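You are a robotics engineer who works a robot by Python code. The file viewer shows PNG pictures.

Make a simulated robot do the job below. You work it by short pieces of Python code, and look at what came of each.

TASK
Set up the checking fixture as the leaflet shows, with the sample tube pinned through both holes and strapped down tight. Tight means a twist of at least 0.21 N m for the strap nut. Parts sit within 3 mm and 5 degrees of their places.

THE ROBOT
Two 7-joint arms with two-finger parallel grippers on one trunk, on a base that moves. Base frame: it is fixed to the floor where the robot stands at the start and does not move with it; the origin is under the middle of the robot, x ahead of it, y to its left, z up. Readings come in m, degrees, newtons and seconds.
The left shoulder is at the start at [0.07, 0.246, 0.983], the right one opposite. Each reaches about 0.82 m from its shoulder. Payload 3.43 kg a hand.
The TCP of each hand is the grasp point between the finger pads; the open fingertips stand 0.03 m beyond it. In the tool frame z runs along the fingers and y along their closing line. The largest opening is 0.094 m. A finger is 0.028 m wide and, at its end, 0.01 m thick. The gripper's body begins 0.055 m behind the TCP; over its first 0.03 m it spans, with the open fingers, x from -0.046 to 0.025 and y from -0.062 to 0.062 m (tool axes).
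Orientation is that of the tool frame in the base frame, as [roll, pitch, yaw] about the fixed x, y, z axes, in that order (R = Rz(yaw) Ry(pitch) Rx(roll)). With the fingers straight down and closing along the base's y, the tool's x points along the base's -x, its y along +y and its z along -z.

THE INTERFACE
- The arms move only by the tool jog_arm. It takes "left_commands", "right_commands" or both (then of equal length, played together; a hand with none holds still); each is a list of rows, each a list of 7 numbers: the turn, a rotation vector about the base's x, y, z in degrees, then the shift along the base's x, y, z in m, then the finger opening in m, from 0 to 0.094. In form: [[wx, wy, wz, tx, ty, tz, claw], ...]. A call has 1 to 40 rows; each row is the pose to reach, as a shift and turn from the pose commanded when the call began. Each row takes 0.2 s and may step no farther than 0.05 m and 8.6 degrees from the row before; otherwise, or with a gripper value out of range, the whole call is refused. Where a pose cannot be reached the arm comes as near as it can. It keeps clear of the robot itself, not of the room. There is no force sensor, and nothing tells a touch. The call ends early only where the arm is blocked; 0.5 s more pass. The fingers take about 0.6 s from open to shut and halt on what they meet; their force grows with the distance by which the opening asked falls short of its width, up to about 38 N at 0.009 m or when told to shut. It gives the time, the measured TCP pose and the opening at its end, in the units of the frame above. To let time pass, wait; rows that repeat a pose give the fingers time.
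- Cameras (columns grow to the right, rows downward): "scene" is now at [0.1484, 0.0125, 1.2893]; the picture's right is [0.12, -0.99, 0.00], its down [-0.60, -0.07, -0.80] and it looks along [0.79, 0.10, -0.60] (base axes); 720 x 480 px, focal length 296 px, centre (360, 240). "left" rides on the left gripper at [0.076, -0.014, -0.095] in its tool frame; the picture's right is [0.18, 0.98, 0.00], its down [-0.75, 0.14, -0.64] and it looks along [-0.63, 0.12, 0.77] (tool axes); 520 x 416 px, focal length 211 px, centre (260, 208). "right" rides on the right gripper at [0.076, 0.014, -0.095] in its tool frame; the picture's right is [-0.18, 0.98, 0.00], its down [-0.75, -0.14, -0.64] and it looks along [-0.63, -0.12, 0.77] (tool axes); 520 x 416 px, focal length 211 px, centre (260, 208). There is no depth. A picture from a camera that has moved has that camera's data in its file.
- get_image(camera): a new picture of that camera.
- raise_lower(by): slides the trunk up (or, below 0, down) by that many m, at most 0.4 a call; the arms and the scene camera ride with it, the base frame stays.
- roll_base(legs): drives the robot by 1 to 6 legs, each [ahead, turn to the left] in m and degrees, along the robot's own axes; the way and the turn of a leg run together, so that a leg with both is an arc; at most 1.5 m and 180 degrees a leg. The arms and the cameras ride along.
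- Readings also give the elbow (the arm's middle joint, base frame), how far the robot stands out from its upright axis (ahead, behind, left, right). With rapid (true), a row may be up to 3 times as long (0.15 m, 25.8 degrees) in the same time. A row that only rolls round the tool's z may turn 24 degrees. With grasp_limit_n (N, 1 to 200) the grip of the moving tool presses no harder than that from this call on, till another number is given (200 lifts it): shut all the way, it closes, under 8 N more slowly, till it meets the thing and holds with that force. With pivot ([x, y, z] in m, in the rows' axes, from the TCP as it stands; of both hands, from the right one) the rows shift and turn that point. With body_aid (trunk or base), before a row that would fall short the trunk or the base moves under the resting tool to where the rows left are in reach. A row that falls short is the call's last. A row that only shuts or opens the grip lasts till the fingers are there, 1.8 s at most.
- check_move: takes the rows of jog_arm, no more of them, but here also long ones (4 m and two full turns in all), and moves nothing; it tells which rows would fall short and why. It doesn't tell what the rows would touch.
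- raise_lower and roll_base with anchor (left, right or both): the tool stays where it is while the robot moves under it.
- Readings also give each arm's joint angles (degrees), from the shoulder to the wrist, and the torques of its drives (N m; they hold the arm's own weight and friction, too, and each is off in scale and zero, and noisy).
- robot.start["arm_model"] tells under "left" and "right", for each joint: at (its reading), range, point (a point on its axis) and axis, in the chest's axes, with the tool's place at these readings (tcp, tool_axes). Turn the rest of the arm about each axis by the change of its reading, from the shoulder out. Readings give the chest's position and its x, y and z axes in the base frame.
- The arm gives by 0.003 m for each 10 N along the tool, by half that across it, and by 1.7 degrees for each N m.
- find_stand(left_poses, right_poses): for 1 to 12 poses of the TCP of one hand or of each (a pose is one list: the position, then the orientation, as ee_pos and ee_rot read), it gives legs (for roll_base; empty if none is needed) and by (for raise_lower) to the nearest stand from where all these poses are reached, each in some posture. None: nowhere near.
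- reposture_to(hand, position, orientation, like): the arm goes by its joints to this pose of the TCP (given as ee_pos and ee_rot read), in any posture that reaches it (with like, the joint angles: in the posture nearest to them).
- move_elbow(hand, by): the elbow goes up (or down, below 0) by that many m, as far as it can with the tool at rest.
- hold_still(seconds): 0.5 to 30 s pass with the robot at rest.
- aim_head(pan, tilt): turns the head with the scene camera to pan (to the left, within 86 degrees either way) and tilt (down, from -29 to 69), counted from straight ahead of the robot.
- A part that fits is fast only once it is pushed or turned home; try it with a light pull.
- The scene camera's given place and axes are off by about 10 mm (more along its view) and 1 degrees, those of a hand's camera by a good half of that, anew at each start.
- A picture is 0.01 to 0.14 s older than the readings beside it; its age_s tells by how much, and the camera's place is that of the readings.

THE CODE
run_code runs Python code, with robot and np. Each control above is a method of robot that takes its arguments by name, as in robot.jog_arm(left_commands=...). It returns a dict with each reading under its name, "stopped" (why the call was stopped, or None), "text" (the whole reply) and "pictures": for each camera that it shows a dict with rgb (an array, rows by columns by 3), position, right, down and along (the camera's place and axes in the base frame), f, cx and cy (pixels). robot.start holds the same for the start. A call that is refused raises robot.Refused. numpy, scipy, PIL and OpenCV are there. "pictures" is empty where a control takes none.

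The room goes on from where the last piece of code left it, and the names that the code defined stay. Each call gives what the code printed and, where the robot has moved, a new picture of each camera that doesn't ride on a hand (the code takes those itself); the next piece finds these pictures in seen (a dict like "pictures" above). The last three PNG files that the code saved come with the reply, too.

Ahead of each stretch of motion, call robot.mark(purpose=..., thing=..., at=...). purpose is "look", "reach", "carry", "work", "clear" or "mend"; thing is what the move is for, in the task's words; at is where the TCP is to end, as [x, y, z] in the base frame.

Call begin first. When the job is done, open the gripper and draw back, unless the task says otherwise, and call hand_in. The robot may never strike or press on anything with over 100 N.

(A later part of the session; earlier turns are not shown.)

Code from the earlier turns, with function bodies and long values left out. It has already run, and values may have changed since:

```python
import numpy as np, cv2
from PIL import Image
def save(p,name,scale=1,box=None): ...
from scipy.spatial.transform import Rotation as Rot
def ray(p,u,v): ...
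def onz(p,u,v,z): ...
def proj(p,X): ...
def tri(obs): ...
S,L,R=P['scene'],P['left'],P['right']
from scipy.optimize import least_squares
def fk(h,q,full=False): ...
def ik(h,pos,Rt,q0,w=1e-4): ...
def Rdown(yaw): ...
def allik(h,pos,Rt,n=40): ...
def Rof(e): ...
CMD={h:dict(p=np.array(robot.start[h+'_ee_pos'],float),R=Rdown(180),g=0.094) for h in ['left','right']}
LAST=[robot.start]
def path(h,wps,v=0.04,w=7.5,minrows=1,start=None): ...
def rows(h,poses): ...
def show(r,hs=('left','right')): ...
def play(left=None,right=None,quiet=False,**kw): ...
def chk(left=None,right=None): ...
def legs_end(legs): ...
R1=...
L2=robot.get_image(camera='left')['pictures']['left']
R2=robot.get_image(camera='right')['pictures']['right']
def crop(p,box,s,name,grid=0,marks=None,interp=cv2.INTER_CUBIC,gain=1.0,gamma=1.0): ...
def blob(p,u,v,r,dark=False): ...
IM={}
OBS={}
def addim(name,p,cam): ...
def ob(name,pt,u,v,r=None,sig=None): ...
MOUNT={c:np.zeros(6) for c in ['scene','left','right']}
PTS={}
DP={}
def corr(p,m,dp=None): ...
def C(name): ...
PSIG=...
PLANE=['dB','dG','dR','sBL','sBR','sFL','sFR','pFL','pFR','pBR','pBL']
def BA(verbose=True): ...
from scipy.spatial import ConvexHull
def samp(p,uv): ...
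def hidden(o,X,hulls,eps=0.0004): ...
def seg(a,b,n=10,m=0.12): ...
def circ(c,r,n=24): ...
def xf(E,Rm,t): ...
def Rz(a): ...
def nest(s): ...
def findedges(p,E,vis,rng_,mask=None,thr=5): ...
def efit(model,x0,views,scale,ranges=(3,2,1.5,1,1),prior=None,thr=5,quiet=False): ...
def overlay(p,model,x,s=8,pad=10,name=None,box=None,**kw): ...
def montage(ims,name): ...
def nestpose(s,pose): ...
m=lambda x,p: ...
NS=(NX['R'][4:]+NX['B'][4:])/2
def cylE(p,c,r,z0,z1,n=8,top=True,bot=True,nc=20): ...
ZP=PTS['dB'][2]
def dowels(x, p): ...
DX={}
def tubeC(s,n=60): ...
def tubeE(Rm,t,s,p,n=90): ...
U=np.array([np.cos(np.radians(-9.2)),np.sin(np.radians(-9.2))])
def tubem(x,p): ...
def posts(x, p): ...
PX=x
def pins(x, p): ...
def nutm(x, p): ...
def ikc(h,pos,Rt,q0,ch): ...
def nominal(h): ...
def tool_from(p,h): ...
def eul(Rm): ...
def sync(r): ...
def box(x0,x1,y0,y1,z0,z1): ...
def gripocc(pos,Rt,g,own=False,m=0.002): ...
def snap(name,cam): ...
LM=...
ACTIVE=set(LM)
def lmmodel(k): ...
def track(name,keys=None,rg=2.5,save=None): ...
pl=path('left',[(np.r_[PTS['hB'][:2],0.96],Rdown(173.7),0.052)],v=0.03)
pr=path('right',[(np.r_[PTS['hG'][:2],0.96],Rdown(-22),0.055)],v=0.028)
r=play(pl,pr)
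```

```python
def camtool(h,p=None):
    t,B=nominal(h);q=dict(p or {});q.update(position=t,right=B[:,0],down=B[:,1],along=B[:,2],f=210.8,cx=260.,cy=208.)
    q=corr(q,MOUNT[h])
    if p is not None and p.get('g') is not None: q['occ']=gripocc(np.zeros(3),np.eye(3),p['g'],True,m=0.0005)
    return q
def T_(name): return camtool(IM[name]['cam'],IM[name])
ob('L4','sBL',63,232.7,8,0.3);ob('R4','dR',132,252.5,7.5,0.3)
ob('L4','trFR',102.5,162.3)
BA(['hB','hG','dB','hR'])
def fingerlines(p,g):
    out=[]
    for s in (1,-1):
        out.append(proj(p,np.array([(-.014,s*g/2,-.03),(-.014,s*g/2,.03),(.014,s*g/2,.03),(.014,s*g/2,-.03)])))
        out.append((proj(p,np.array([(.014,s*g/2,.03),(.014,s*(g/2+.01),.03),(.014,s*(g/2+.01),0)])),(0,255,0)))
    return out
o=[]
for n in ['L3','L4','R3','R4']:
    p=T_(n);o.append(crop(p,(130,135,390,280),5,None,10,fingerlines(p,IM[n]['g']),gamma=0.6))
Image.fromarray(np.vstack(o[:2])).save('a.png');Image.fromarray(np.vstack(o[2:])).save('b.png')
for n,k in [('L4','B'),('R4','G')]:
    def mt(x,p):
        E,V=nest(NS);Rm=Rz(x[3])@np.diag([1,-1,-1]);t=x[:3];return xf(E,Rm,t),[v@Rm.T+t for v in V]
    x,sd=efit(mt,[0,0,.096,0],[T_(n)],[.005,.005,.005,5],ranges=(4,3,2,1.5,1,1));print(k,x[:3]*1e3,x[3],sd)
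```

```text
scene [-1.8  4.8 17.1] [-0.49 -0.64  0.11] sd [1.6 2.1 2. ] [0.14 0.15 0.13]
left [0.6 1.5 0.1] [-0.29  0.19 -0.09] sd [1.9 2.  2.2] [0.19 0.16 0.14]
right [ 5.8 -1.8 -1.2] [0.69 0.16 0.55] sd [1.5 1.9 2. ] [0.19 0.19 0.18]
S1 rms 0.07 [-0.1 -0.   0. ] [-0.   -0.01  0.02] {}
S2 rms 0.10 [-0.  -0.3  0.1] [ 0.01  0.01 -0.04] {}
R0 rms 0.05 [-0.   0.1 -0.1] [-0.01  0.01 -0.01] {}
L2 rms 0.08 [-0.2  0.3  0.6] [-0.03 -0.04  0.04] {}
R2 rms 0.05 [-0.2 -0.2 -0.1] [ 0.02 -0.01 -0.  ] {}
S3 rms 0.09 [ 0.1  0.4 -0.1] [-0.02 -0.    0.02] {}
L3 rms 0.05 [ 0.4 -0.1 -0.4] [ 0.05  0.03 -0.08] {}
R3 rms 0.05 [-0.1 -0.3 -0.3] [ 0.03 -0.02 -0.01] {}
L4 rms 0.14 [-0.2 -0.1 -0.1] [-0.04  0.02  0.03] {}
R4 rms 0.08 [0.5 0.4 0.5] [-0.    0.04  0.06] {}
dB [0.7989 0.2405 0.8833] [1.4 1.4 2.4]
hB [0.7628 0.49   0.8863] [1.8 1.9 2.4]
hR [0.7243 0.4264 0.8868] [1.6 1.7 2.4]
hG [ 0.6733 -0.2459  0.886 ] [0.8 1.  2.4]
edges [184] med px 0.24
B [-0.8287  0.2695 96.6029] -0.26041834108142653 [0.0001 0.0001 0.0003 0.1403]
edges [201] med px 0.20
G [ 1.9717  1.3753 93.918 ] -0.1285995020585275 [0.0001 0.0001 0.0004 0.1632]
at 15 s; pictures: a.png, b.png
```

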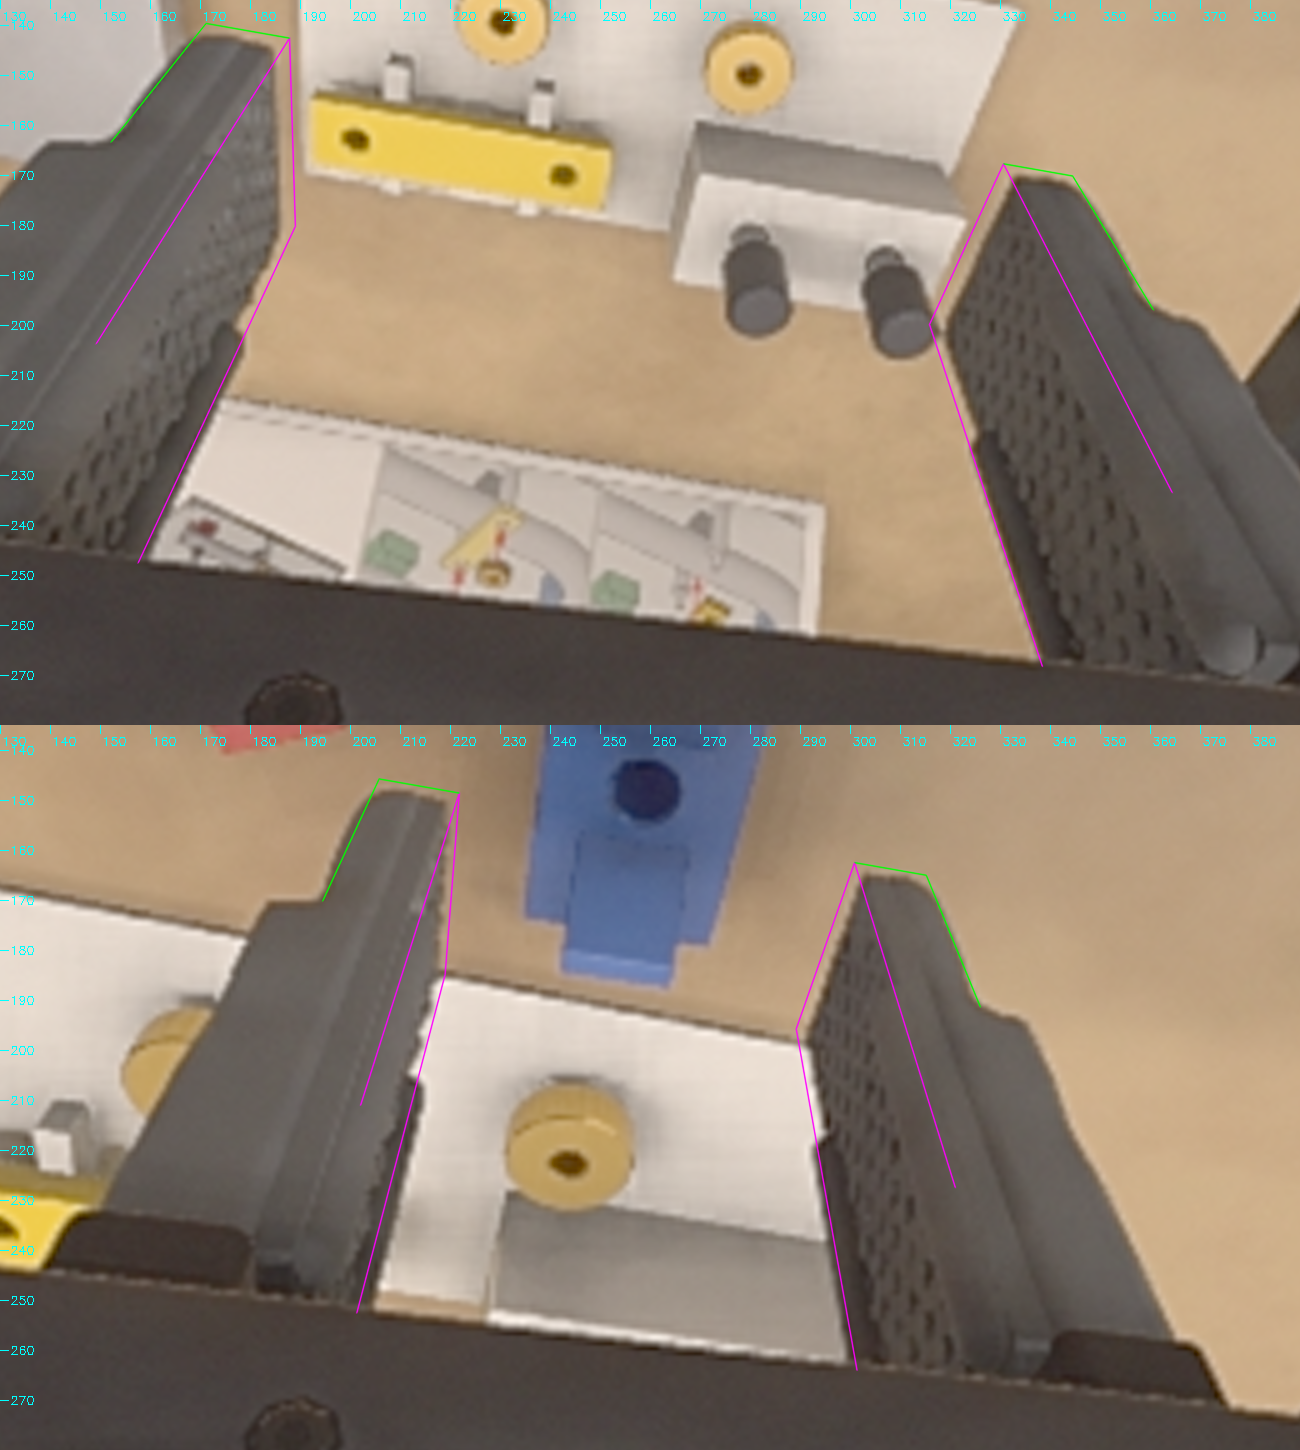

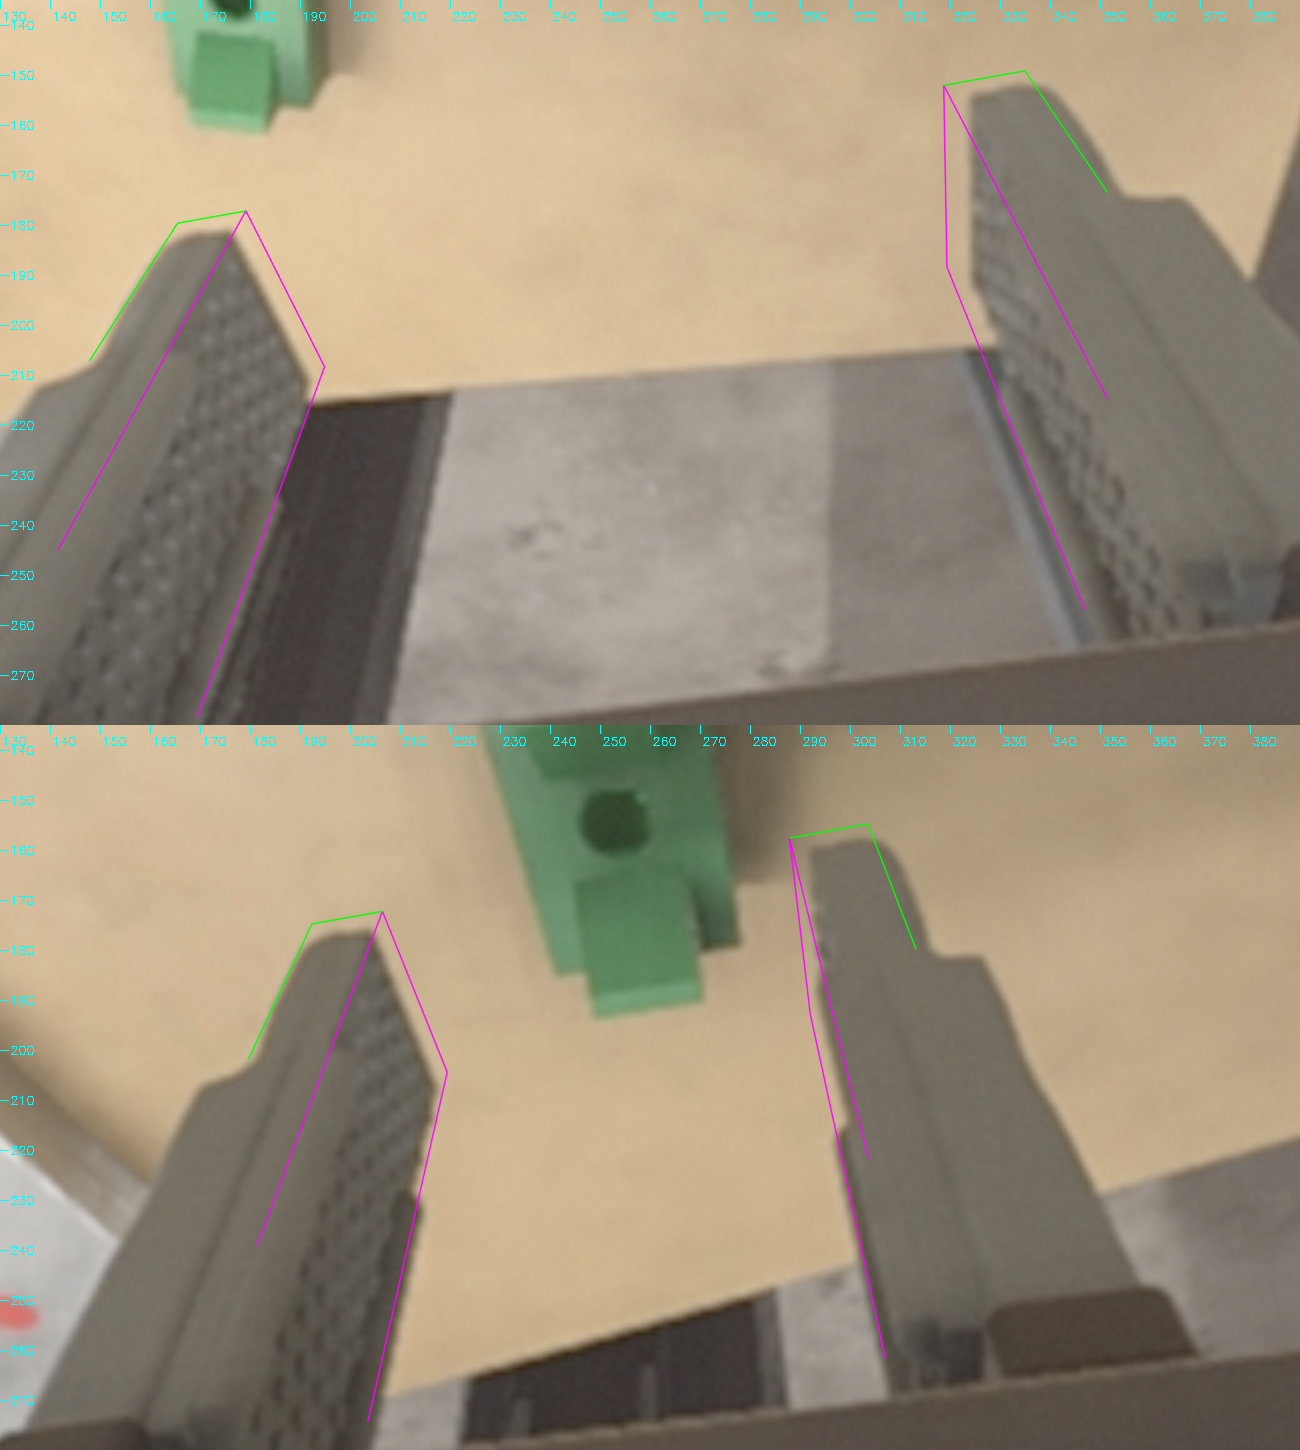

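```python
SCR={}
for h,n,pts in [('left','L3',[(112,270.7),(188.7,278),(351,294),(409.5,299.5)]),('right','R3',[(87.5,323),(146,316.7),(309.5,300),(385,292)])]:
    o=[crop(IM[n],(u-14,v-14,u+14,v+14),10,None,5,[np.array([u,v])],gamma=.5,gain=1.5) for u,v in pts]
    SCR[h]=np.hstack(o)
Image.fromarray(np.vstack(list(SCR.values()))).save('a.png')
```

```text
at 15 s; pictures: a.png
```

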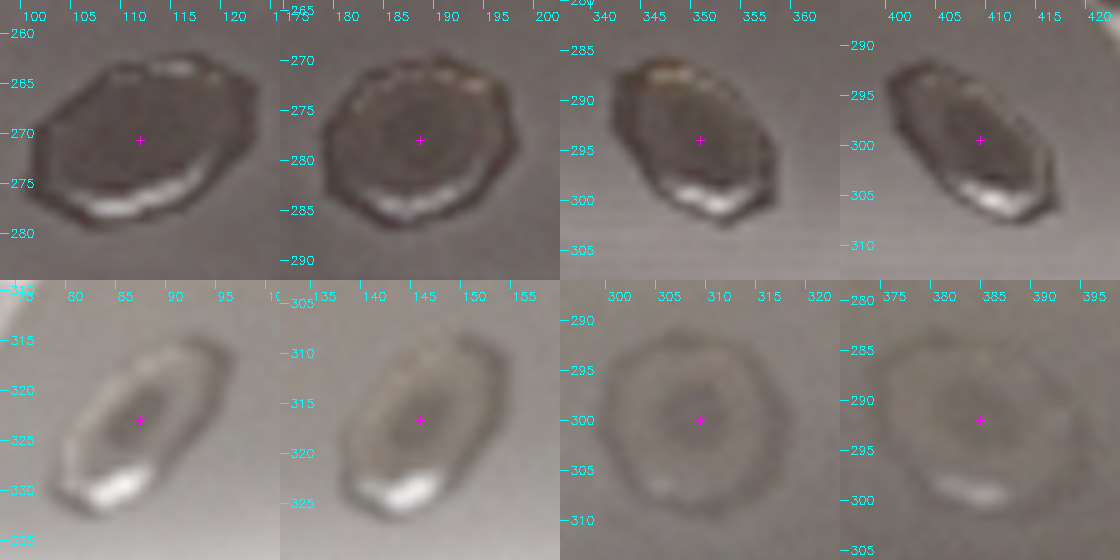

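```python
TP=np.array([.025,-.063,.04,.02,.0125,.0015,.029])
TOBS={'left':dict(scr=np.array([(112.4,270.9),(188.6,278.2),(350.3,294.3),(408.8,299.7)]),
   tips=[(.094,-1,1,184.8,144),(.094,-1,-1,185.8,180.6),(.094,1,1,333.4,170.2),(.094,1,-1,319.2,200),(.0521,-1,1,219.4,149.4),(.0521,1,1,302.6,165),(.0521,1,-1,291.2,197)]),
 'right':dict(scr=np.array([(87.2,323.5),(146.2,317.6),(309,300.2),(384.5,292.4)]),
   tips=[(.0937,-1,1,176.4,181.2),(.0937,-1,-1,192,212),(.0937,1,1,324.2,154.4),(.0937,1,-1,324.4,191.6),(.0547,-1,1,204.4,176),(.0547,-1,-1,217.4,207),(.0547,1,1,292,159.6)])}
NOM={h:dict(position=nominal(h)[0],right=nominal(h)[1][:,0],down=nominal(h)[1][:,1],along=nominal(h)[1][:,2],f=210.8,cx=260.,cy=208.) for h in TOBS}
def toolres(M,tp):
    res=[]
    for h in TOBS:
        q=corr(NOM[h],M[h]);X=np.array([(tp[0],y,tp[1]) for y in (-tp[2],-tp[3],tp[3],tp[2])])
        res.append(((proj(q,X)-TOBS[h]['scr'])/0.4).ravel())
        t=np.array(TOBS[h]['tips']);X=np.c_[t[:,2]*tp[4],t[:,1]*(t[:,0]/2+tp[5]),np.full(len(t),tp[6])]
        res.append(((proj(q,X)-t[:,3:])/0.7).ravel())
    res.append([(tp[6]-.0295)/.0007,(tp[4]-.0133)/.0007])
    return np.concatenate(res)
from scipy.sparse import lil_matrix
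def BA(verbose=True,showim=3):
    global TP
    ims=[n for n in IM if OBS[n]];cnt={}
    for n in ims:
        for k in OBS[n]: cnt[k]=cnt.get(k,0)+1
    pts=[k for k in cnt if cnt[k]>1 or k in PLANE];cams=list(MOUNT);pi={k:i for i,k in enumerate(pts)}
    x0=np.r_[np.concatenate([MOUNT[c] for c in cams]),np.concatenate([DP.get(n,np.zeros(6)) for n in ims]),np.concatenate([PTS[k] for k in pts]),TP]
    o0=18+6*len(ims);pl=[pi[k] for k in PLANE if k in pi]
    data=[]
    for n in ims:
        ks=[k for k in OBS[n] if k in pi];data.append((np.array([pi[k] for k in ks],int),np.array([OBS[n][k] for k in ks]).reshape(-1,3)))
    def unpack(x): return {c:x[6*i:6*i+6] for i,c in enumerate(cams)},{n:x[18+6*i:24+6*i] for i,n in enumerate(ims)},x[o0:-len(TP)].reshape(-1,3),x[-len(TP):]
    def f(x):
        M,D,X,tp=unpack(x);res=[]
        for n,(ix,o) in zip(ims,data):
            q=corr(IM[n],M[IM[n]['cam']],D[n])
            res.append(((proj(q,X[ix])-o[:,:2])/o[:,2:]).ravel());res.append(D[n]/PSIG[IM[n]['cam']]/IM[n].get('loose',1))
        for c in cams: res.append(M[c]/(np.array([.006,.006,.009]+[np.radians(.7)]*3)*(1 if c=='scene' else .55)))
        z=X[pl,2];res.append((z-z.mean())/0.0003);res.append(toolres(M,tp))
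        return np.concatenate(res)
    s=least_squares(f,x0,x_scale=1e-3,loss='soft_l1',f_scale=2.0,max_nfev=15)
    M,D,X,TP=unpack(s.x);X=dict(zip(pts,X));MOUNT.update(M);DP.update(D);PTS.update(X)
    sd=np.sqrt(np.diag(np.linalg.inv(s.jac.T@s.jac)));sM,sD,sX,_=unpack(sd);sX=dict(zip(pts,sX))
    for c in cams: print(c,np.round(M[c][:3]*1e3,1),np.round(np.degrees(M[c][3:]),2),'sd',np.round(sM[c][:3]*1e3,1),np.round(np.degrees(sM[c][3:]),2))
    print('tool',np.round(TP*1e3,1),'rms',np.sqrt(np.mean(toolres(M,TP)**2)).round(2))
    for i,n in enumerate(ims):
        e={k:proj(C(n),X[k])-OBS[n][k][:2] for k in OBS[n] if k in X};bad={k:np.round(v,1).tolist() for k,v in e.items() if np.abs(v).max()>2.5*OBS[n][k][2]}
        if e and (bad or i>=len(ims)-showim): print(n,'rms %.2f'%np.sqrt(np.mean(np.square(list(e.values())))),np.round(D[n][:3]*1e3,1),np.round(np.degrees(D[n][3:]),2),bad)
    if verbose:
        for k in pts:
            if verbose is True or k in verbose: print(k,X[k],np.round(sX[k]*1e3,1))
BA(['hB','hG','dB','hR','P1'],10)
def mt(x,p):
    E,V=nest(NS);Rm=Rot.from_rotvec(np.radians([x[4],x[5],x[3]])).as_matrix()@np.diag([1,-1,-1]);t=x[:3];return xf(E,Rm,t),[v@Rm.T+t for v in V]
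for n,k in [('L4','B'),('R4','G')]:
    x,sd=efit(mt,[0,0,.096,0,0,0],[T_(n)],[.005,.005,.005,5,.1,.1],ranges=(4,3,2,1.5,1,1));print(k,x[:3]*1e3,x[3:])
```

```text
scene [-1.7  4.9 17.2] [-0.49 -0.65  0.11] sd [1.3 1.6 1.2] [0.13 0.1  0.09]
left [ 0.5  1.5 -0.1] [-0.29  0.19 -0.09] sd [0.2 0.7 1.2] [0.15 0.1  0.08]
right [ 5.3 -3.1  0.4] [0.65 0.15 0.53] sd [0.3 0.6 1.2] [0.13 0.09 0.09]
tool [ 24.  -66.6  40.6  22.2  13.5   1.7  28.6] rms 0.86
S1 rms 0.08 [-0.1 -0.   0. ] [-0.   -0.01  0.02] {}
S2 rms 0.10 [-0.  -0.3  0.2] [ 0.01  0.   -0.04] {}
R0 rms 0.10 [ 0.2  0.6 -0.1] [-0.04  0.02 -0.01] {}
L2 rms 0.08 [-0.1  0.2  0.7] [-0.03 -0.04  0.04] {}
R2 rms 0.05 [-0.3  0.2 -0.4] [ 0.01 -0.02 -0.01] {}
S3 rms 0.09 [ 0.1  0.4 -0. ] [-0.01 -0.    0.02] {}
L3 rms 0.05 [ 0.4 -0.2 -0.3] [ 0.05  0.03 -0.08] {}
R3 rms 0.05 [-0.2  0.2 -0.5] [ 0.02 -0.03 -0.02] {}
L4 rms 0.15 [-0.1 -0.1 -0.1] [-0.04  0.02  0.03] {}
R4 rms 0.14 [0.7 1.2 0.2] [-0.02  0.03  0.06] {}
dB [0.7989 0.2405 0.8833] [0.6 0.5 1.3]
hB [0.7627 0.49   0.8862] [0.7 0.6 1.4]
hR [0.7242 0.4264 0.8868] [0.7 0.5 1.3]
hG [ 0.6734 -0.2457  0.886 ] [0.6 0.6 1.4]
P1 [0.6387 0.1307 0.9446] [2.9 1.6 6.4]
edges [184] med px 0.24
B [-0.7404  0.1713 96.3929] [-0.2511  0.014   0.0046]
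edges [200] med px 0.18
G [ 2.1234  0.7975 95.8824] [-0.046   0.0018  0.4069]
at 15 s; pictures: none, as the robot has not moved
```

```python
def tgt(h,d,dyaw=0):
    c=CMD[h];return c['p']+c['R']@np.array(d),Rz(dyaw)@c['R']
gl,Rl=tgt('left',[-.0007,.0002,.0612],0.25);gr,Rr=tgt('right',[.0021,.0008,.0607],0)
pl=path('left',[(gl,Rl,None)],v=0.016);pr=path('right',[(gr,Rr,None)],v=0.016)
pl+=[(gl,Rl,0.052),(gl,Rl,0.0),(gl,Rl,0.0)];pr+=[(gr,Rr,0.055),(gr,Rr,0.0),(gr,Rr,0.0)]
robot.mark(purpose='reach',thing='blue and green nests',at=gl.tolist())
r=play(pl,pr)
ACTIVE-={'hB','hG'}
for n,c in [('L5','left'),('R5','right')]:
    p=snap(n,c);track(n,rg=3)
    x,sd=efit(mt,[0,0,.035,0,0,0],[T_(n)],[.005,.005,.005,5,1,1],ranges=(4,3,2,1.5,1,1));print(n,x[:3]*1e3,x[3:])
    overlay(T_(n),mt,x,s=6,name=n+'.png',gamma=.7)
```

```text
t 17.9 stopped None chest [0.3234, 0.0529, 1.112]
left [0.7603, 0.4885, 0.9] [-179.9, 0.1, 174.1] g 0.0349 err [-1.7 -0.5  1.2] [-0.1 -0.1  0.1] 
  q [146.7, 8.2, -41.6, 114.7, 38.3, -44.0, -47.0] tq [8.73, -5.2, -2.86, -3.52, -0.04, -0.22, 0.05]
right [0.6744, -0.2443, 0.8987] [-179.8, 0.1, -21.9] g 0.0352 err [-0.1  2.7 -0.6] [0.2 0.  0.1] 
  q [124.7, 65.0, 48.7, 129.2, 69.6, 88.2, 45.5] tq [11.15, -3.52, 7.59, -2.08, 0.09, -0.02, -0.15]
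L5 hR[1.5, -1.4]
edges [146] med px 0.19
L5 [-0.7214 -0.3858 35.7868] [-0.203  -0.0695  0.0126]
R5 
edges [117] med px 0.13
R5 [ 0.4945  0.4094 35.5943] [0.2449 0.2295 0.8633]
at 18 s; pictures: scene, L5.png, R5.png
```

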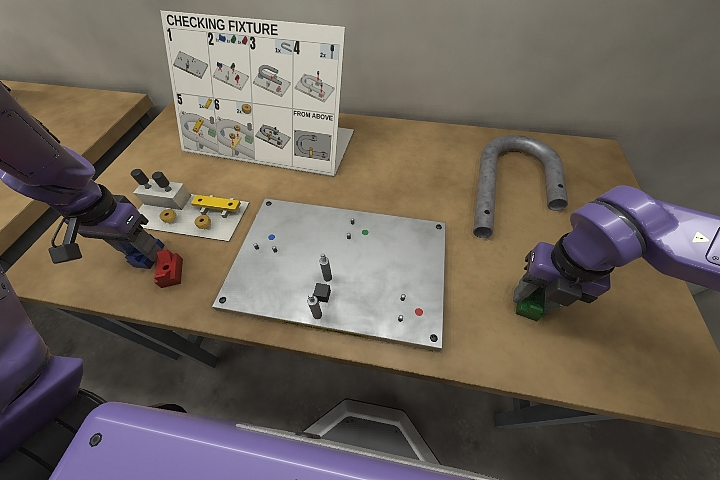

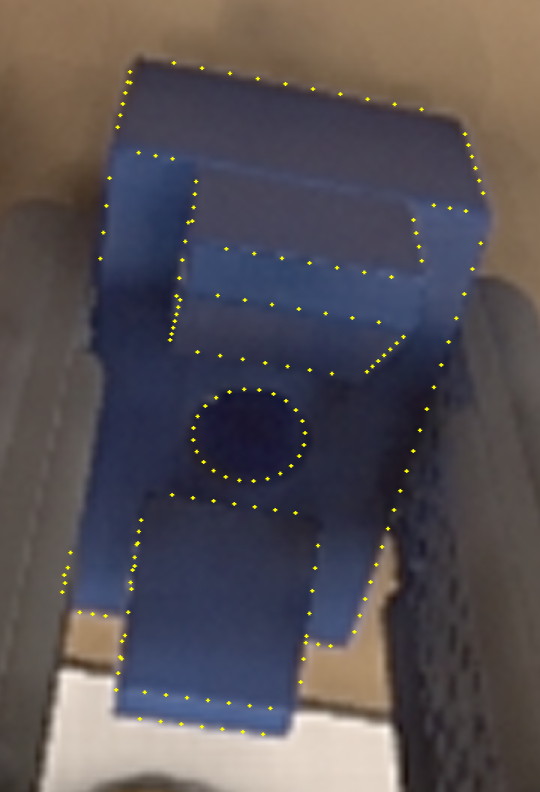

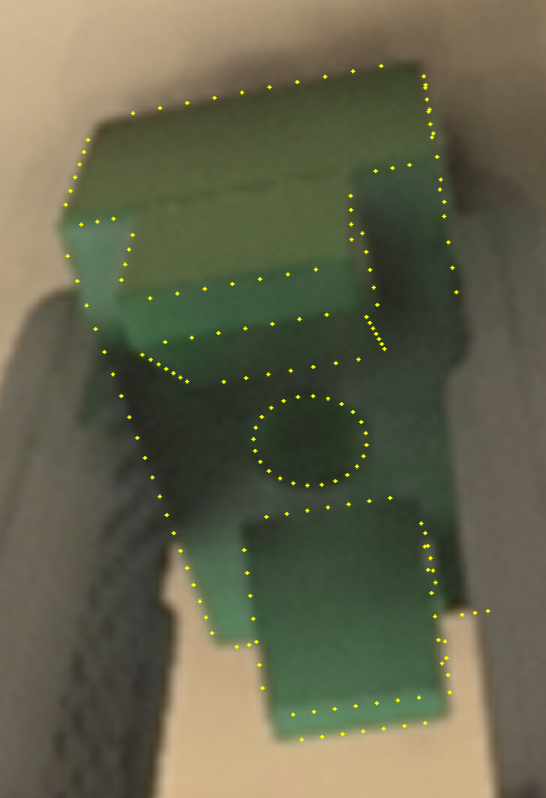

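```python
def site(k):
    a,b=PTS['w'+k+'a'],PTS['w'+k+'b'];d=a-b
    return (a+b)/2,np.degrees(np.arctan2(d[1],d[0]))
for k in 'BGR': print(k,site(k))
ZP=np.mean([PTS[k][2] for k in PLANE if k in PTS]);print(ZP)
cB,aB=site('B')
hb=np.r_[cB[:2],ZP+.0358+.045]
pl=path('left',[(gl+[0,0,.035],None,None,.02),(gl+[0,-.04,.075],Rdown(160),None,.03),(hb+[0,.03,.015],Rdown(90),None),(hb,Rdown(80.8),None,.02)])
pr=path('right',[(gr+[0,0,.04],None,None,.02),((.72,-.19,.985),Rdown(-16),None,.025),((.78,-.11,.99),Rdown(-9.2),None,.025)])
chk(pl,pr)
robot.mark(purpose='carry',thing='blue nest',at=[*cB[:2].tolist(),ZP+.0358])
r=play(pl,pr)
for n,c in [('L6','left'),('R6','right'),('S6','scene')]:
    p=snap(n,c)
    if c!='scene':
        IM[n]['occ']=IM[n]['occ']+[box(-.029,.029,-.018,.018,-.003,.036)@tool_from(p,c)[1].T+tool_from(p,c)[0]];save(p,n+'.png',2)
    track(n,rg=3)
```

```text
B (array([0.7693, 0.2453, 0.8835]), np.float64(80.90905569641184))
G (array([0.8186, 0.0803, 0.8834]), np.float64(-9.289618735532303))
R (array([ 0.6512, -0.014 ,  0.8833]), np.float64(-9.269718960934647))
0.8833348096147319
15 rows: every row is in reach
t 22.2 stopped None chest [0.3257, 0.0533, 1.1142]
left [0.7686, 0.2466, 0.9655] [-179.9, 0.0, 80.8] g 0.0349 err [-0.7  1.3  1.4] [ 0.   0.1 -0. ] 
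  q [166.1, -4.2, -3.9, 125.3, 20.2, -48.2, -86.2] tq [8.67, 0.16, -0.73, -4.85, 0.01, 0.01, 0.0]
right [0.7812, -0.1091, 0.99] [179.8, -0.1, -9.4] g 0.0 err [1.2 0.9 0. ] [-0.2 -0.1 -0.2] 
  q [121.2, 30.6, 65.0, 102.2, 86.8, 93.0, 35.8] tq [16.56, 0.75, 7.91, -3.87, -0.04, -0.09, -0.06]
L6 sBL[1.2, -1.6] sFL[0.5, -1.1] wBa[0.6, -1.1]
R6 dG[-2.4, -3.1] sBR[-1.9, -3.8] wBb[-2.2, -1.8] wGa[-2.5, -2.8] wGb[-2.3, -2.3]
S6 P1[0.1, -0.3] P2[0.0, -0.4] dB[-4.8, 0.4] dG[-0.1, -0.3] dR[-0.1, -0.4] hR[-0.1, -0.3] n1[0.0, -0.2] sBR[-0.0, -0.1] sFL[-0.0, -0.2] sFR[-0.1, -0.3] wBb[0.0, -0.2] wGa[-0.0, -0.0] wGb[0.0, -0.4] wRa[0.0, -0.5] wRb[-0.0, -0.7]
at 22 s; pictures: scene, L6.png, R6.png
```

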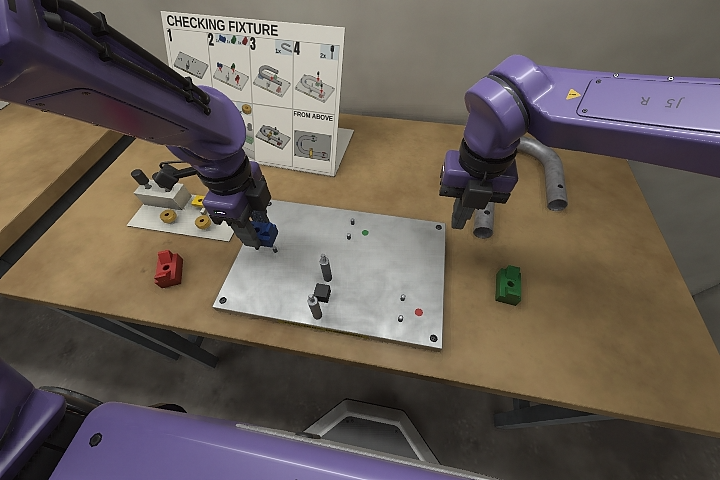

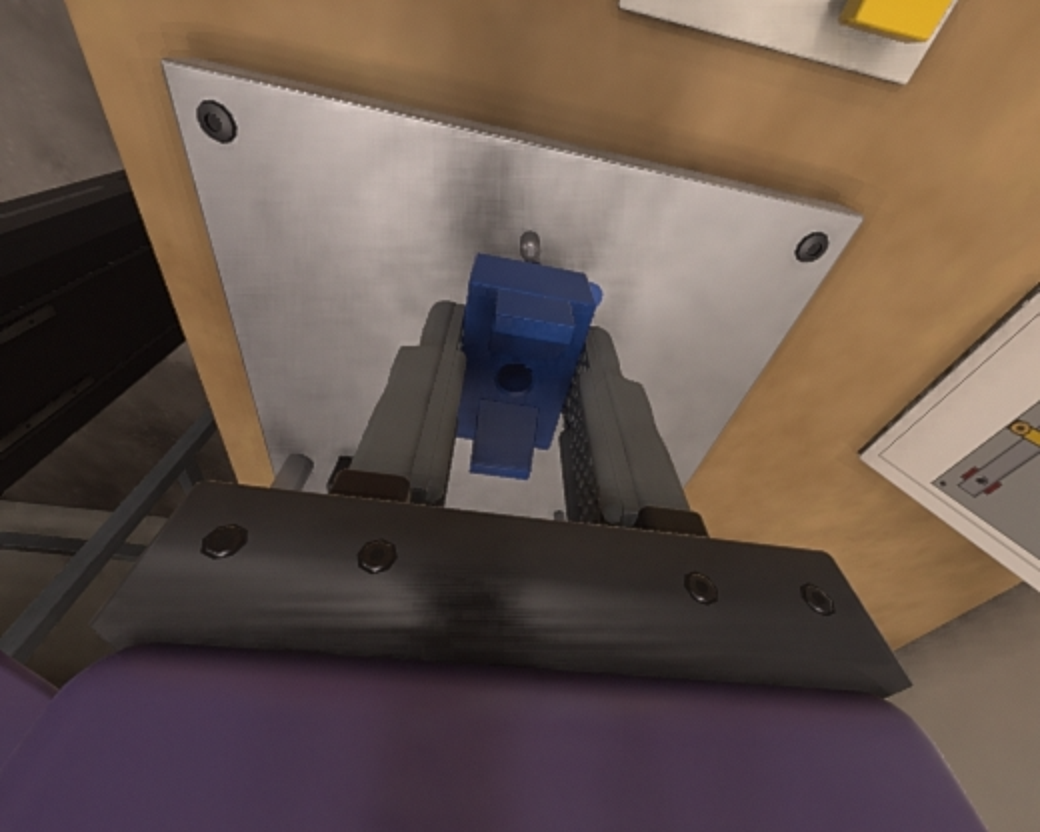

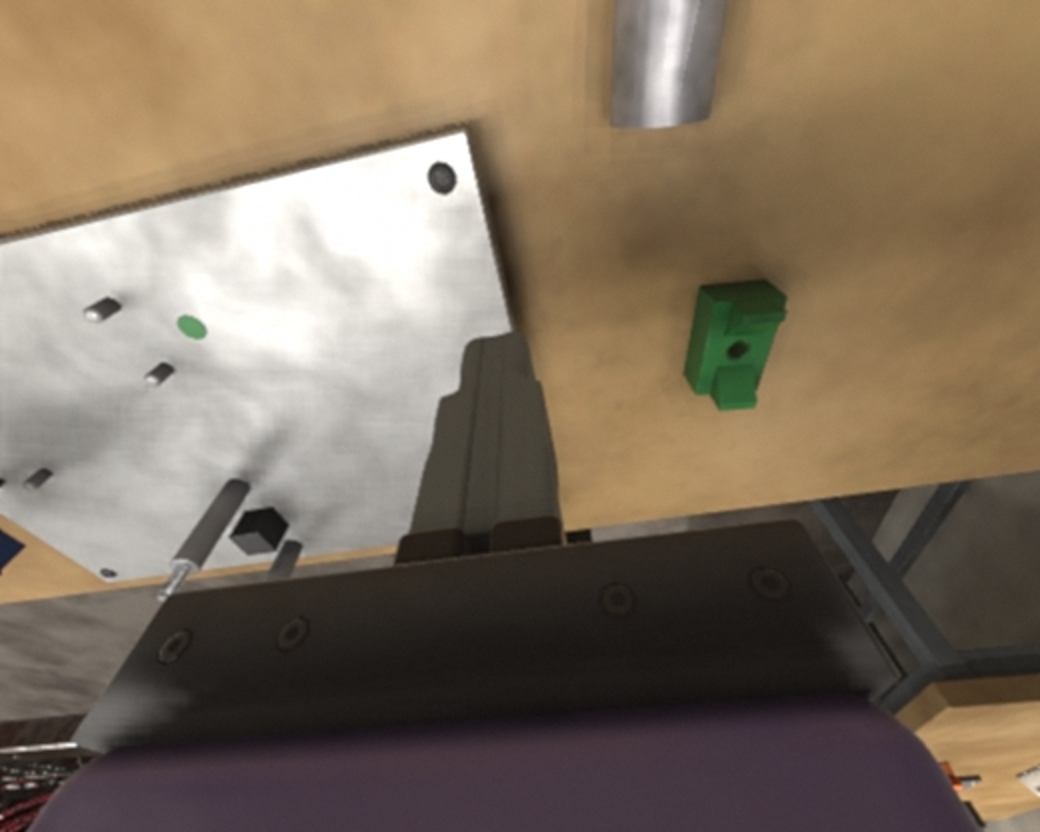

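```python
OBS['S6'].pop('dB',None)
ob('L6','pFL',81.3,30.2);ob('L6','pBL',431.8,109);ob('L6','trFR',309.7,4.7);ob('L6','trBR',453.3,41.7)
BA(['wBa','wBb','wGa','wGb'])
x,sd=efit(mt,[0,0,.035,0,0,0],[T_('L6')],[.005,.005,.005,5,1,1],ranges=(4,3,2,1.5,1,1));print(x[:3]*1e3,x[3:])
overlay(T_('L6'),mt,x,s=6,name='a.png',gamma=.7)
ZP=np.mean([PTS[k][2] for k in PLANE if k in PTS]);ZT=ZP-.0203
g0=onz(C('R6'),368.7,174.7,ZT+.0233);print(g0,onz(C('S6'),510.5,284,ZT+.0233))
mw=lambda x,p: nestpose(NS,x)
x,sd=efit(mw,[g0[0],g0[1],ZT,-18],[C('R6'),C('S6')],[.005,.005,.003,10],ranges=(5,4,3,2,1.5,1,1));print(x);GX=x
montage([overlay(C(n),mw,x,s=8) for n in ['R6','S6']],'b.png')
print(LAST[0]['text'])
```

```text
scene [-1.   6.  17.9] [-0.42 -0.71  0.12] sd [1.1 1.4 1.2] [0.11 0.09 0.07]
left [0.6 1.6 0.5] [-0.29  0.23 -0.06] sd [0.2 0.7 1.1] [0.12 0.09 0.07]
right [ 5.1 -2.9  1. ] [0.66 0.2  0.64] sd [0.2 0.7 1.1] [0.11 0.08 0.07]
tool [ 24.3 -66.6  39.9  21.9  13.5   1.4  28. ] rms 0.71
L6 rms 0.12 [-0.2  0.1 -0. ] [ 0.01 -0.03  0.01] {}
R6 rms 0.03 [1.  1.2 0.5] [-0.09  0.07 -0.04] {}
S6 rms 0.08 [ 0.   0.2 -0.1] [ 0.    0.   -0.01] {}
wBa [0.7728 0.2641 0.8824] [0.4 0.4 1.3]
wBb [0.7669 0.2267 0.8823] [0.4 0.4 1.3]
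wGa [0.838  0.0773 0.8822] [0.5 0.5 1.2]
wGb [0.8005 0.0835 0.8822] [0.5 0.5 1.2]
edges [143] med px 0.20
[-0.9848 -0.0981 35.8729] [-0.2296 -0.282   0.3475]
[ 0.7023 -0.2133  0.8852] [ 0.7018 -0.2129  0.8852]
edges [180, 190] med px 0.15
[  0.7019  -0.2133   0.8621 -15.304 ]
clock: 22.2
left_ee_pos: [0.7686, 0.2466, 0.9655]
left_ee_rot: [-179.9, 0.0, 80.8]
left_grip_width: 0.0349
left_joint angles: [166.1, -4.2, -3.9, 125.3, 20.2, -48.2, -86.2]
left_joint torques: [8.67, 0.16, -0.73, -4.85, 0.01, 0.01, 0.0]
left_elbow: [0.5256, 0.2525, 1.3855]
right_ee_pos: [0.7812, -0.1091, 0.99]
right_ee_rot: [179.8, -0.1, -9.4]
right_grip_width: 0.0
right_joint angles: [121.2, 30.6, 65.0, 102.2, 86.8, 93.0, 35.8]
right_joint torques: [16.56, 0.75, 7.91, -3.87, -0.04, -0.09, -0.06]
right_elbow: [0.5674, -0.3608, 1.2381]
left joints allow a turn about the tool's z of: [160.0, -60.0]
right joints allow a turn about the tool's z of: [140.0, -200.0]
trunk travel left (down, up): [-0.693, 0.147]
robot x, y, heading: [0.3263, 0.05, -9.1]
stands out: [0.579, 0.272, 0.364, 0.443]
chest position: [0.3257, 0.0533, 1.1142]
chest axes: [[0.9879, -0.1549, -0.0002], [0.1549, 0.9879, -0.0001], [0.0002, 0.0001, 1.0]]
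head pan, tilt: [9.9, 55.1]
at 22 s; pictures: a.png, b.png
```

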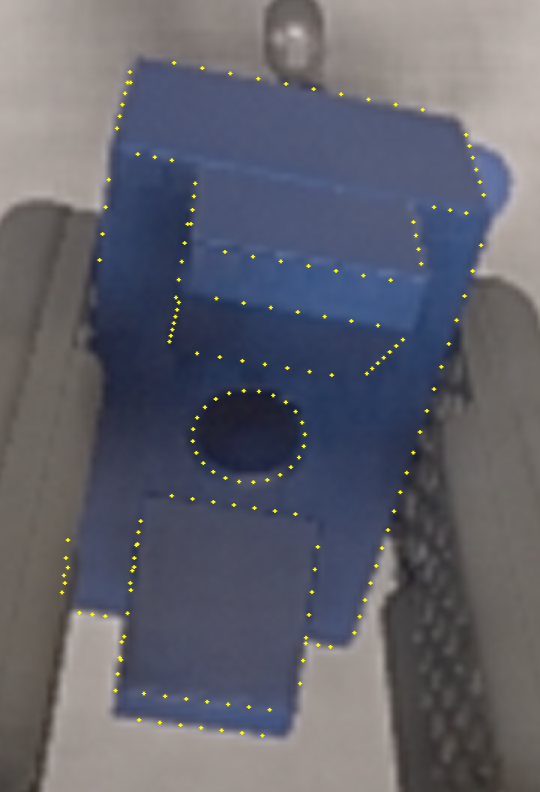

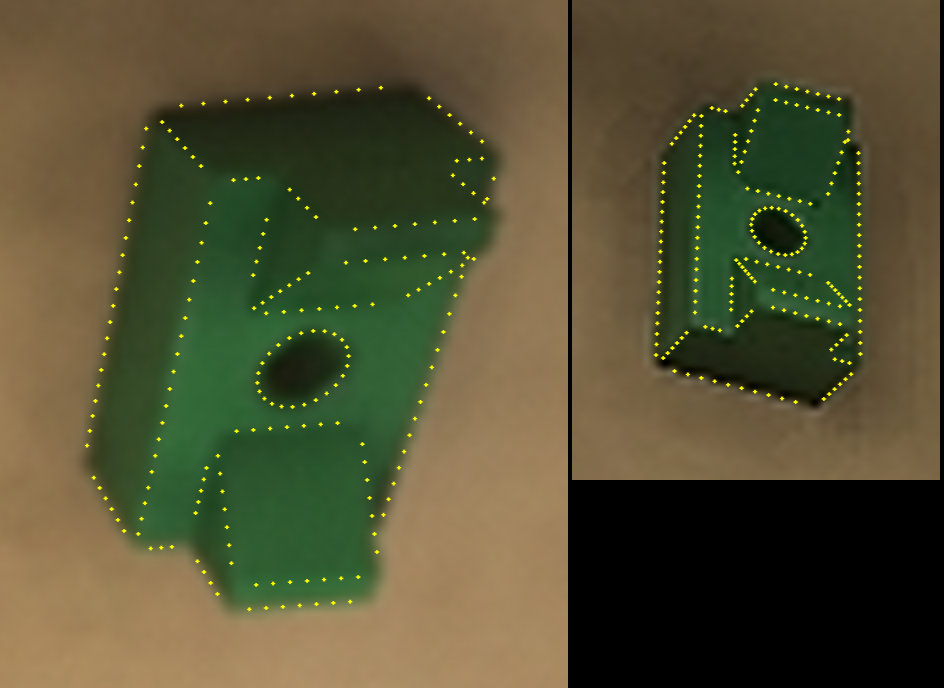

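```python
def toolpose(name):
    p=C(name);q=camtool(IM[name]['cam'])
    Bw=np.array([p['right'],p['down'],p['along']]).T;Bt=np.array([q['right'],q['down'],q['along']]).T
    Rt=Bw@Bt.T;return p['position']-Rt@q['position'],Rt
def V_(n,inst,tool=False):
    p=T_(n) if tool else C(n);p=dict(p);p['inst']=inst;return p
views=[V_(n,0) for n in ['L2','L4','L5','S2','S3']]+[V_(n,1) for n in ['L2','L4','S2']]+[V_(n,2) for n in ['R6','S6']]+[V_('L6',3,True),V_('R5',4,True)]
def mj(x,p):
    i=p['inst'];s=x[:8]
    if i<3: return nestpose(s,x[8+4*i:12+4*i])
    y=x[20+6*(i-3):26+6*(i-3)];E,V=nest(s);Rm=Rot.from_rotvec(np.radians([y[4],y[5],y[3]])).as_matrix()@np.diag([1,-1,-1]);return xf(E,Rm,y[:3]),[v@Rm.T+y[:3] for v in V]
x0=np.r_[NS,PTS['hR'][:2],ZT,16.2,PTS['hB'][:2],ZT,-6.2,GX,-.001,0,.0358,0,0,0,.0005,0,.0356,0,0,0]
x,sd=efit(mj,x0,views,[.001]*8+[.002,.002,.002,2]*3+[.002,.002,.002,1,.3,.3]*2,ranges=(2,1.5,1,1))
print(x[:8]*1e3,'\n',x[8:20].reshape(3,4),'\n',x[20:].reshape(2,6)*[1e3,1e3,1e3,1,1,1]);NS=x[:8];RX=x[8:12];GX=x[16:20];HB=x[20:26]
def place_err(name,k,held):
    tp,tR=toolpose(name);c,a=site(k)
    b=tp+tR@held[:3];ax=tR@Rot.from_rotvec(np.radians([held[4],held[5],held[3]])).as_matrix()
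    yaw=np.degrees(np.arctan2(ax[1,0],ax[0,0]));da=(a-yaw+90)%180-90
    print('tool',tp,eul(tR),'vs cmd',np.round((tp-IM[name]['cmd'][IM[name]['cam']]['p'])*1e3,1),'| to go',np.round((c-b)*1e3,2),'dyaw %.2f'%da,'tilt',np.degrees(ax[:2,2]).round(2))
    return c-b,da
d,da=place_err('L6','B',HB)
```

```text
edges [203, 190, 169, 206, 205, 210, 184, 187, 180, 191, 134, 120] med px 0.19
[28.6732 17.5868 23.4106  9.8401 15.2543  9.1553 24.401   5.954 ] 
 [[  0.7247   0.4269   0.8622  16.046 ]
 [  0.7631   0.49     0.8625  -6.2173]
 [  0.7018  -0.2133   0.8622 -15.3113]] 
 [[-1.3681 -0.1312 36.3195 -0.0913 -0.1063  0.3898]
 [-0.2808  0.3396 36.2545  0.2136 -0.0661  0.9434]]
tool [0.768  0.2452 0.9646] [-179.9212   -0.0901   80.665 ] vs cmd [-1.3 -0.1  0.5] | to go [  2.27   1.48 -45.97] dyaw 0.24 tilt [0.1  0.47]
at 22 s; pictures: none, as the robot has not moved
```

```python
def heldocc(n,V):
    tp,tR=tool_from(IM[n],IM[n]['cam']);IM[n]['occ']=IM[n]['occ']+[v@tR.T+tp for v in V]
NB=[box(-.03,.03,-.018,.018,-.003,.037)]
def resect(name,quiet=False):
    p=IM[name];ks=[k for k in OBS[name] if k in PTS];o=np.array([OBS[name][k] for k in ks]).reshape(-1,3);X=np.array([PTS[k] for k in ks]).reshape(-1,3)
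    f=lambda d: np.r_[((proj(corr(p,MOUNT[p['cam']],d),X)-o[:,:2])/o[:,2:]).ravel(),d/PSIG[p['cam']]]
    s=least_squares(f,np.zeros(6),x_scale=1e-3,loss='soft_l1',f_scale=2);DP[name]=s.x
    if not quiet: print(name,len(ks),'pts rms %.2f'%np.sqrt(np.mean((proj(C(name),X)-o[:,:2])**2)),np.round(s.x[:3]*1e3,1),np.round(np.degrees(s.x[3:]),2))
c=CMD['left'];Rn=Rz(da)@c['R'];seat=c['p']+d
pl=path('left',[(seat+[0,0,.022],Rn,None,.010),(seat+[0,0,.0085],None,None,.004)])
robot.mark(purpose='carry',thing='blue nest',at=seat.tolist())
r=play(pl)
p=snap('L7','left');heldocc('L7',NB);track('L7',rg=3);resect('L7');save(p,'a.png',2)
x,sd=efit(mt,HB,[T_('L7')],[.005,.005,.005,5,.3,.3],ranges=(3,2,1.5,1,1));print(x[:3]*1e3,x[3:])
d,da=place_err('L7','B',x)
```

```text
t 23.8 stopped None chest [0.3257, 0.0534, 1.1142]
left [0.7716, 0.2473, 0.9271] [-179.6, 0.0, 81.1] g 0.0349 err [-0.   0.6  0.4] [0.1 0.4 0.1] 
  q [159.6, -3.4, -3.9, 125.1, 18.3, -41.1, -88.2] tq [9.58, 0.36, -0.19, -4.86, 0.16, 0.68, 0.02]
L7 sBL[1.4, -0.7] sFL[1.4, -0.3]
L7 2 pts rms 0.02 [-0.6  0.2  0.1] [-0.01 -0.08  0.04]
edges [143] med px 0.18
[-1.286  -0.1477 36.1076] [-0.0199 -0.086   0.46  ]
tool [0.7706 0.2469 0.9265] [-179.6087   -0.1238   81.0458] vs cmd [-1.   0.1 -0.1] | to go [-0.11 -0.35 -8.08] dyaw -0.07 tilt [-0.21  0.62]
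at 24 s; pictures: scene, a.png
```

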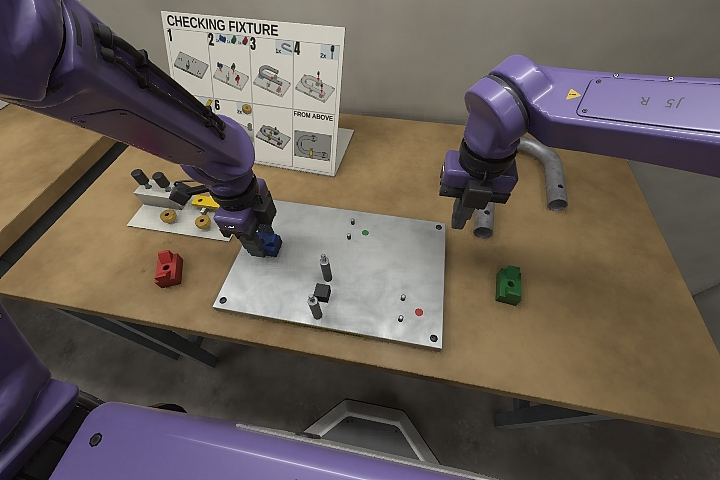

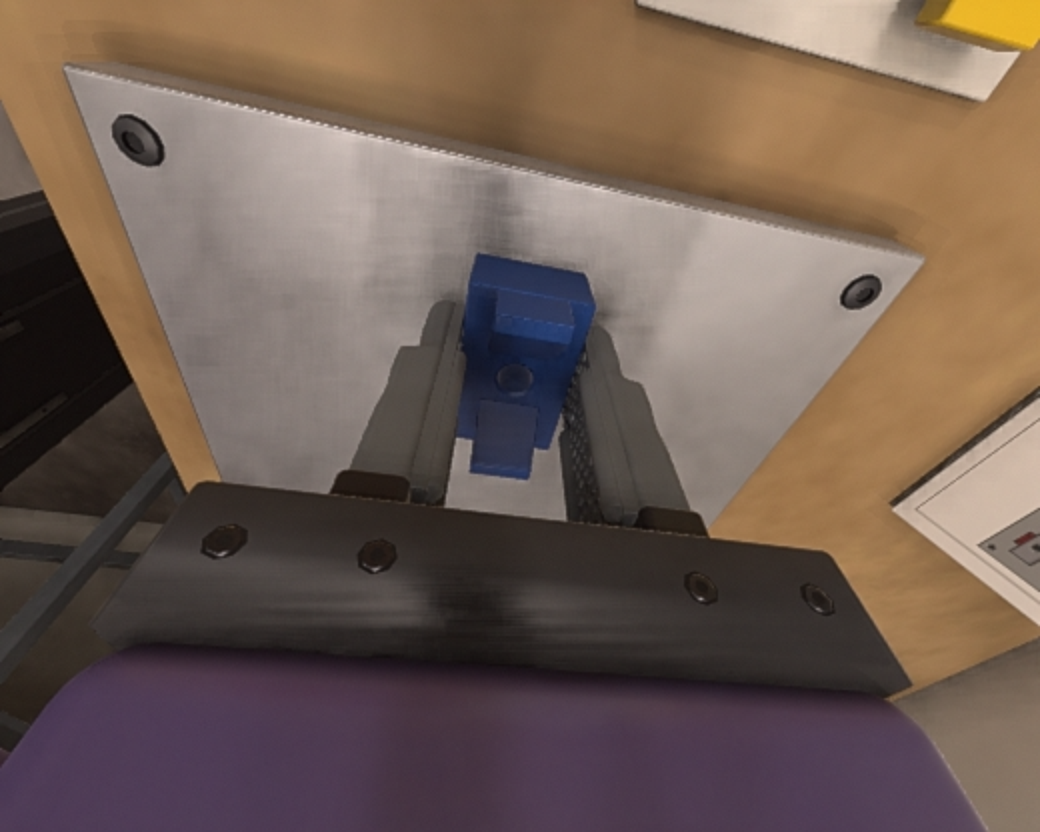

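```python
def jac(h,r):
    q=np.array(r[h+'_joint angles']);A=np.array(r['chest axes']).T;p0,R0=fk(h,q);J=np.zeros((6,7))
    for i in range(7):
        qq=q.copy();qq[i]+=0.01;p1,R1=fk(h,qq);J[:3,i]=A@(p1-p0)/np.radians(.01);J[3:,i]=A@Rot.from_matrix(R1@R0.T).as_rotvec()/np.radians(.01)
    return J
def force(h,r,r0,lever=0.03):
    J=jac(h,r);dt=np.array(r[h+'_joint torques'])-np.array(r0[h+'_joint torques'])
    Jp=J[:3]+np.cross(J[3:].T,[0,0,-lever]).T
    w=1/np.array([.8,.8,.5,.4,.08,.08,.08]);A=np.c_[Jp.T,J[3:].T]
    x=np.linalg.lstsq(np.vstack([A*w[:,None],np.c_[np.zeros((3,3)),np.eye(3)/0.1]]),np.r_[-dt*w,0,0,0],rcond=None)[0]
    print('force on hand',x[:3].round(1),'moment',x[3:].round(2));return x
rfree={'left_joint torques':[8.67, 0.16, -0.73, -4.85, 0.01, 0.01, 0.0]}
force('left',r,rfree)
c=CMD['left'];seat=c['p']+[-.0006,-.0002,d[2]]
r=play(path('left',[(seat+[0,0,-.003],None,None,.003)]))
force('left',r,rfree)
p=snap('L8','left');heldocc('L8',NB);track('L8',rg=3);resect('L8');save(p,'a.png',2)
x,sd=efit(mt,HB,[T_('L8')],[.005,.005,.005,5,.3,.3],ranges=(3,2,1.5,1,1));print(x[:3]*1e3,x[3:])
d,da=place_err('L8','B',x)
```

```text
force on hand [-2.8  1.2  4. ] moment [-0.    0.05 -0.02]
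t 24.8 stopped None chest [0.3233, 0.0536, 1.1139]
left [0.771, 0.2463, 0.919] [-179.9, 0.0, 81.2] g 0.0349 err [-0.  -0.2  3.4] [0.  0.1 0.2] 
  q [158.3, -3.0, -3.9, 125.2, 17.8, -39.1, -88.8] tq [6.75, -0.29, 0.18, -3.34, 0.14, 0.21, 0.09]
force on hand [-0.6  1.1  7.9] moment [-0.02  0.02 -0.04]
L8 sBL[1.0, -0.3] sFL[-0.1, 0.0]
L8 2 pts rms 0.02 [-0.2 -0.1  0.4] [-0.01 -0.05  0.06]
edges [138] med px 0.15
[-1.3365 -0.0857 36.1129] [-0.0972 -0.1954  0.3961]
tool [0.7701 0.2467 0.9191] [-179.9236   -0.0606   81.1091] vs cmd [-0.9  0.2  3.5] | to go [ 0.14 -0.1  -0.58] dyaw -0.21 tilt [0.19 0.43]
at 25 s; pictures: scene, a.png
```

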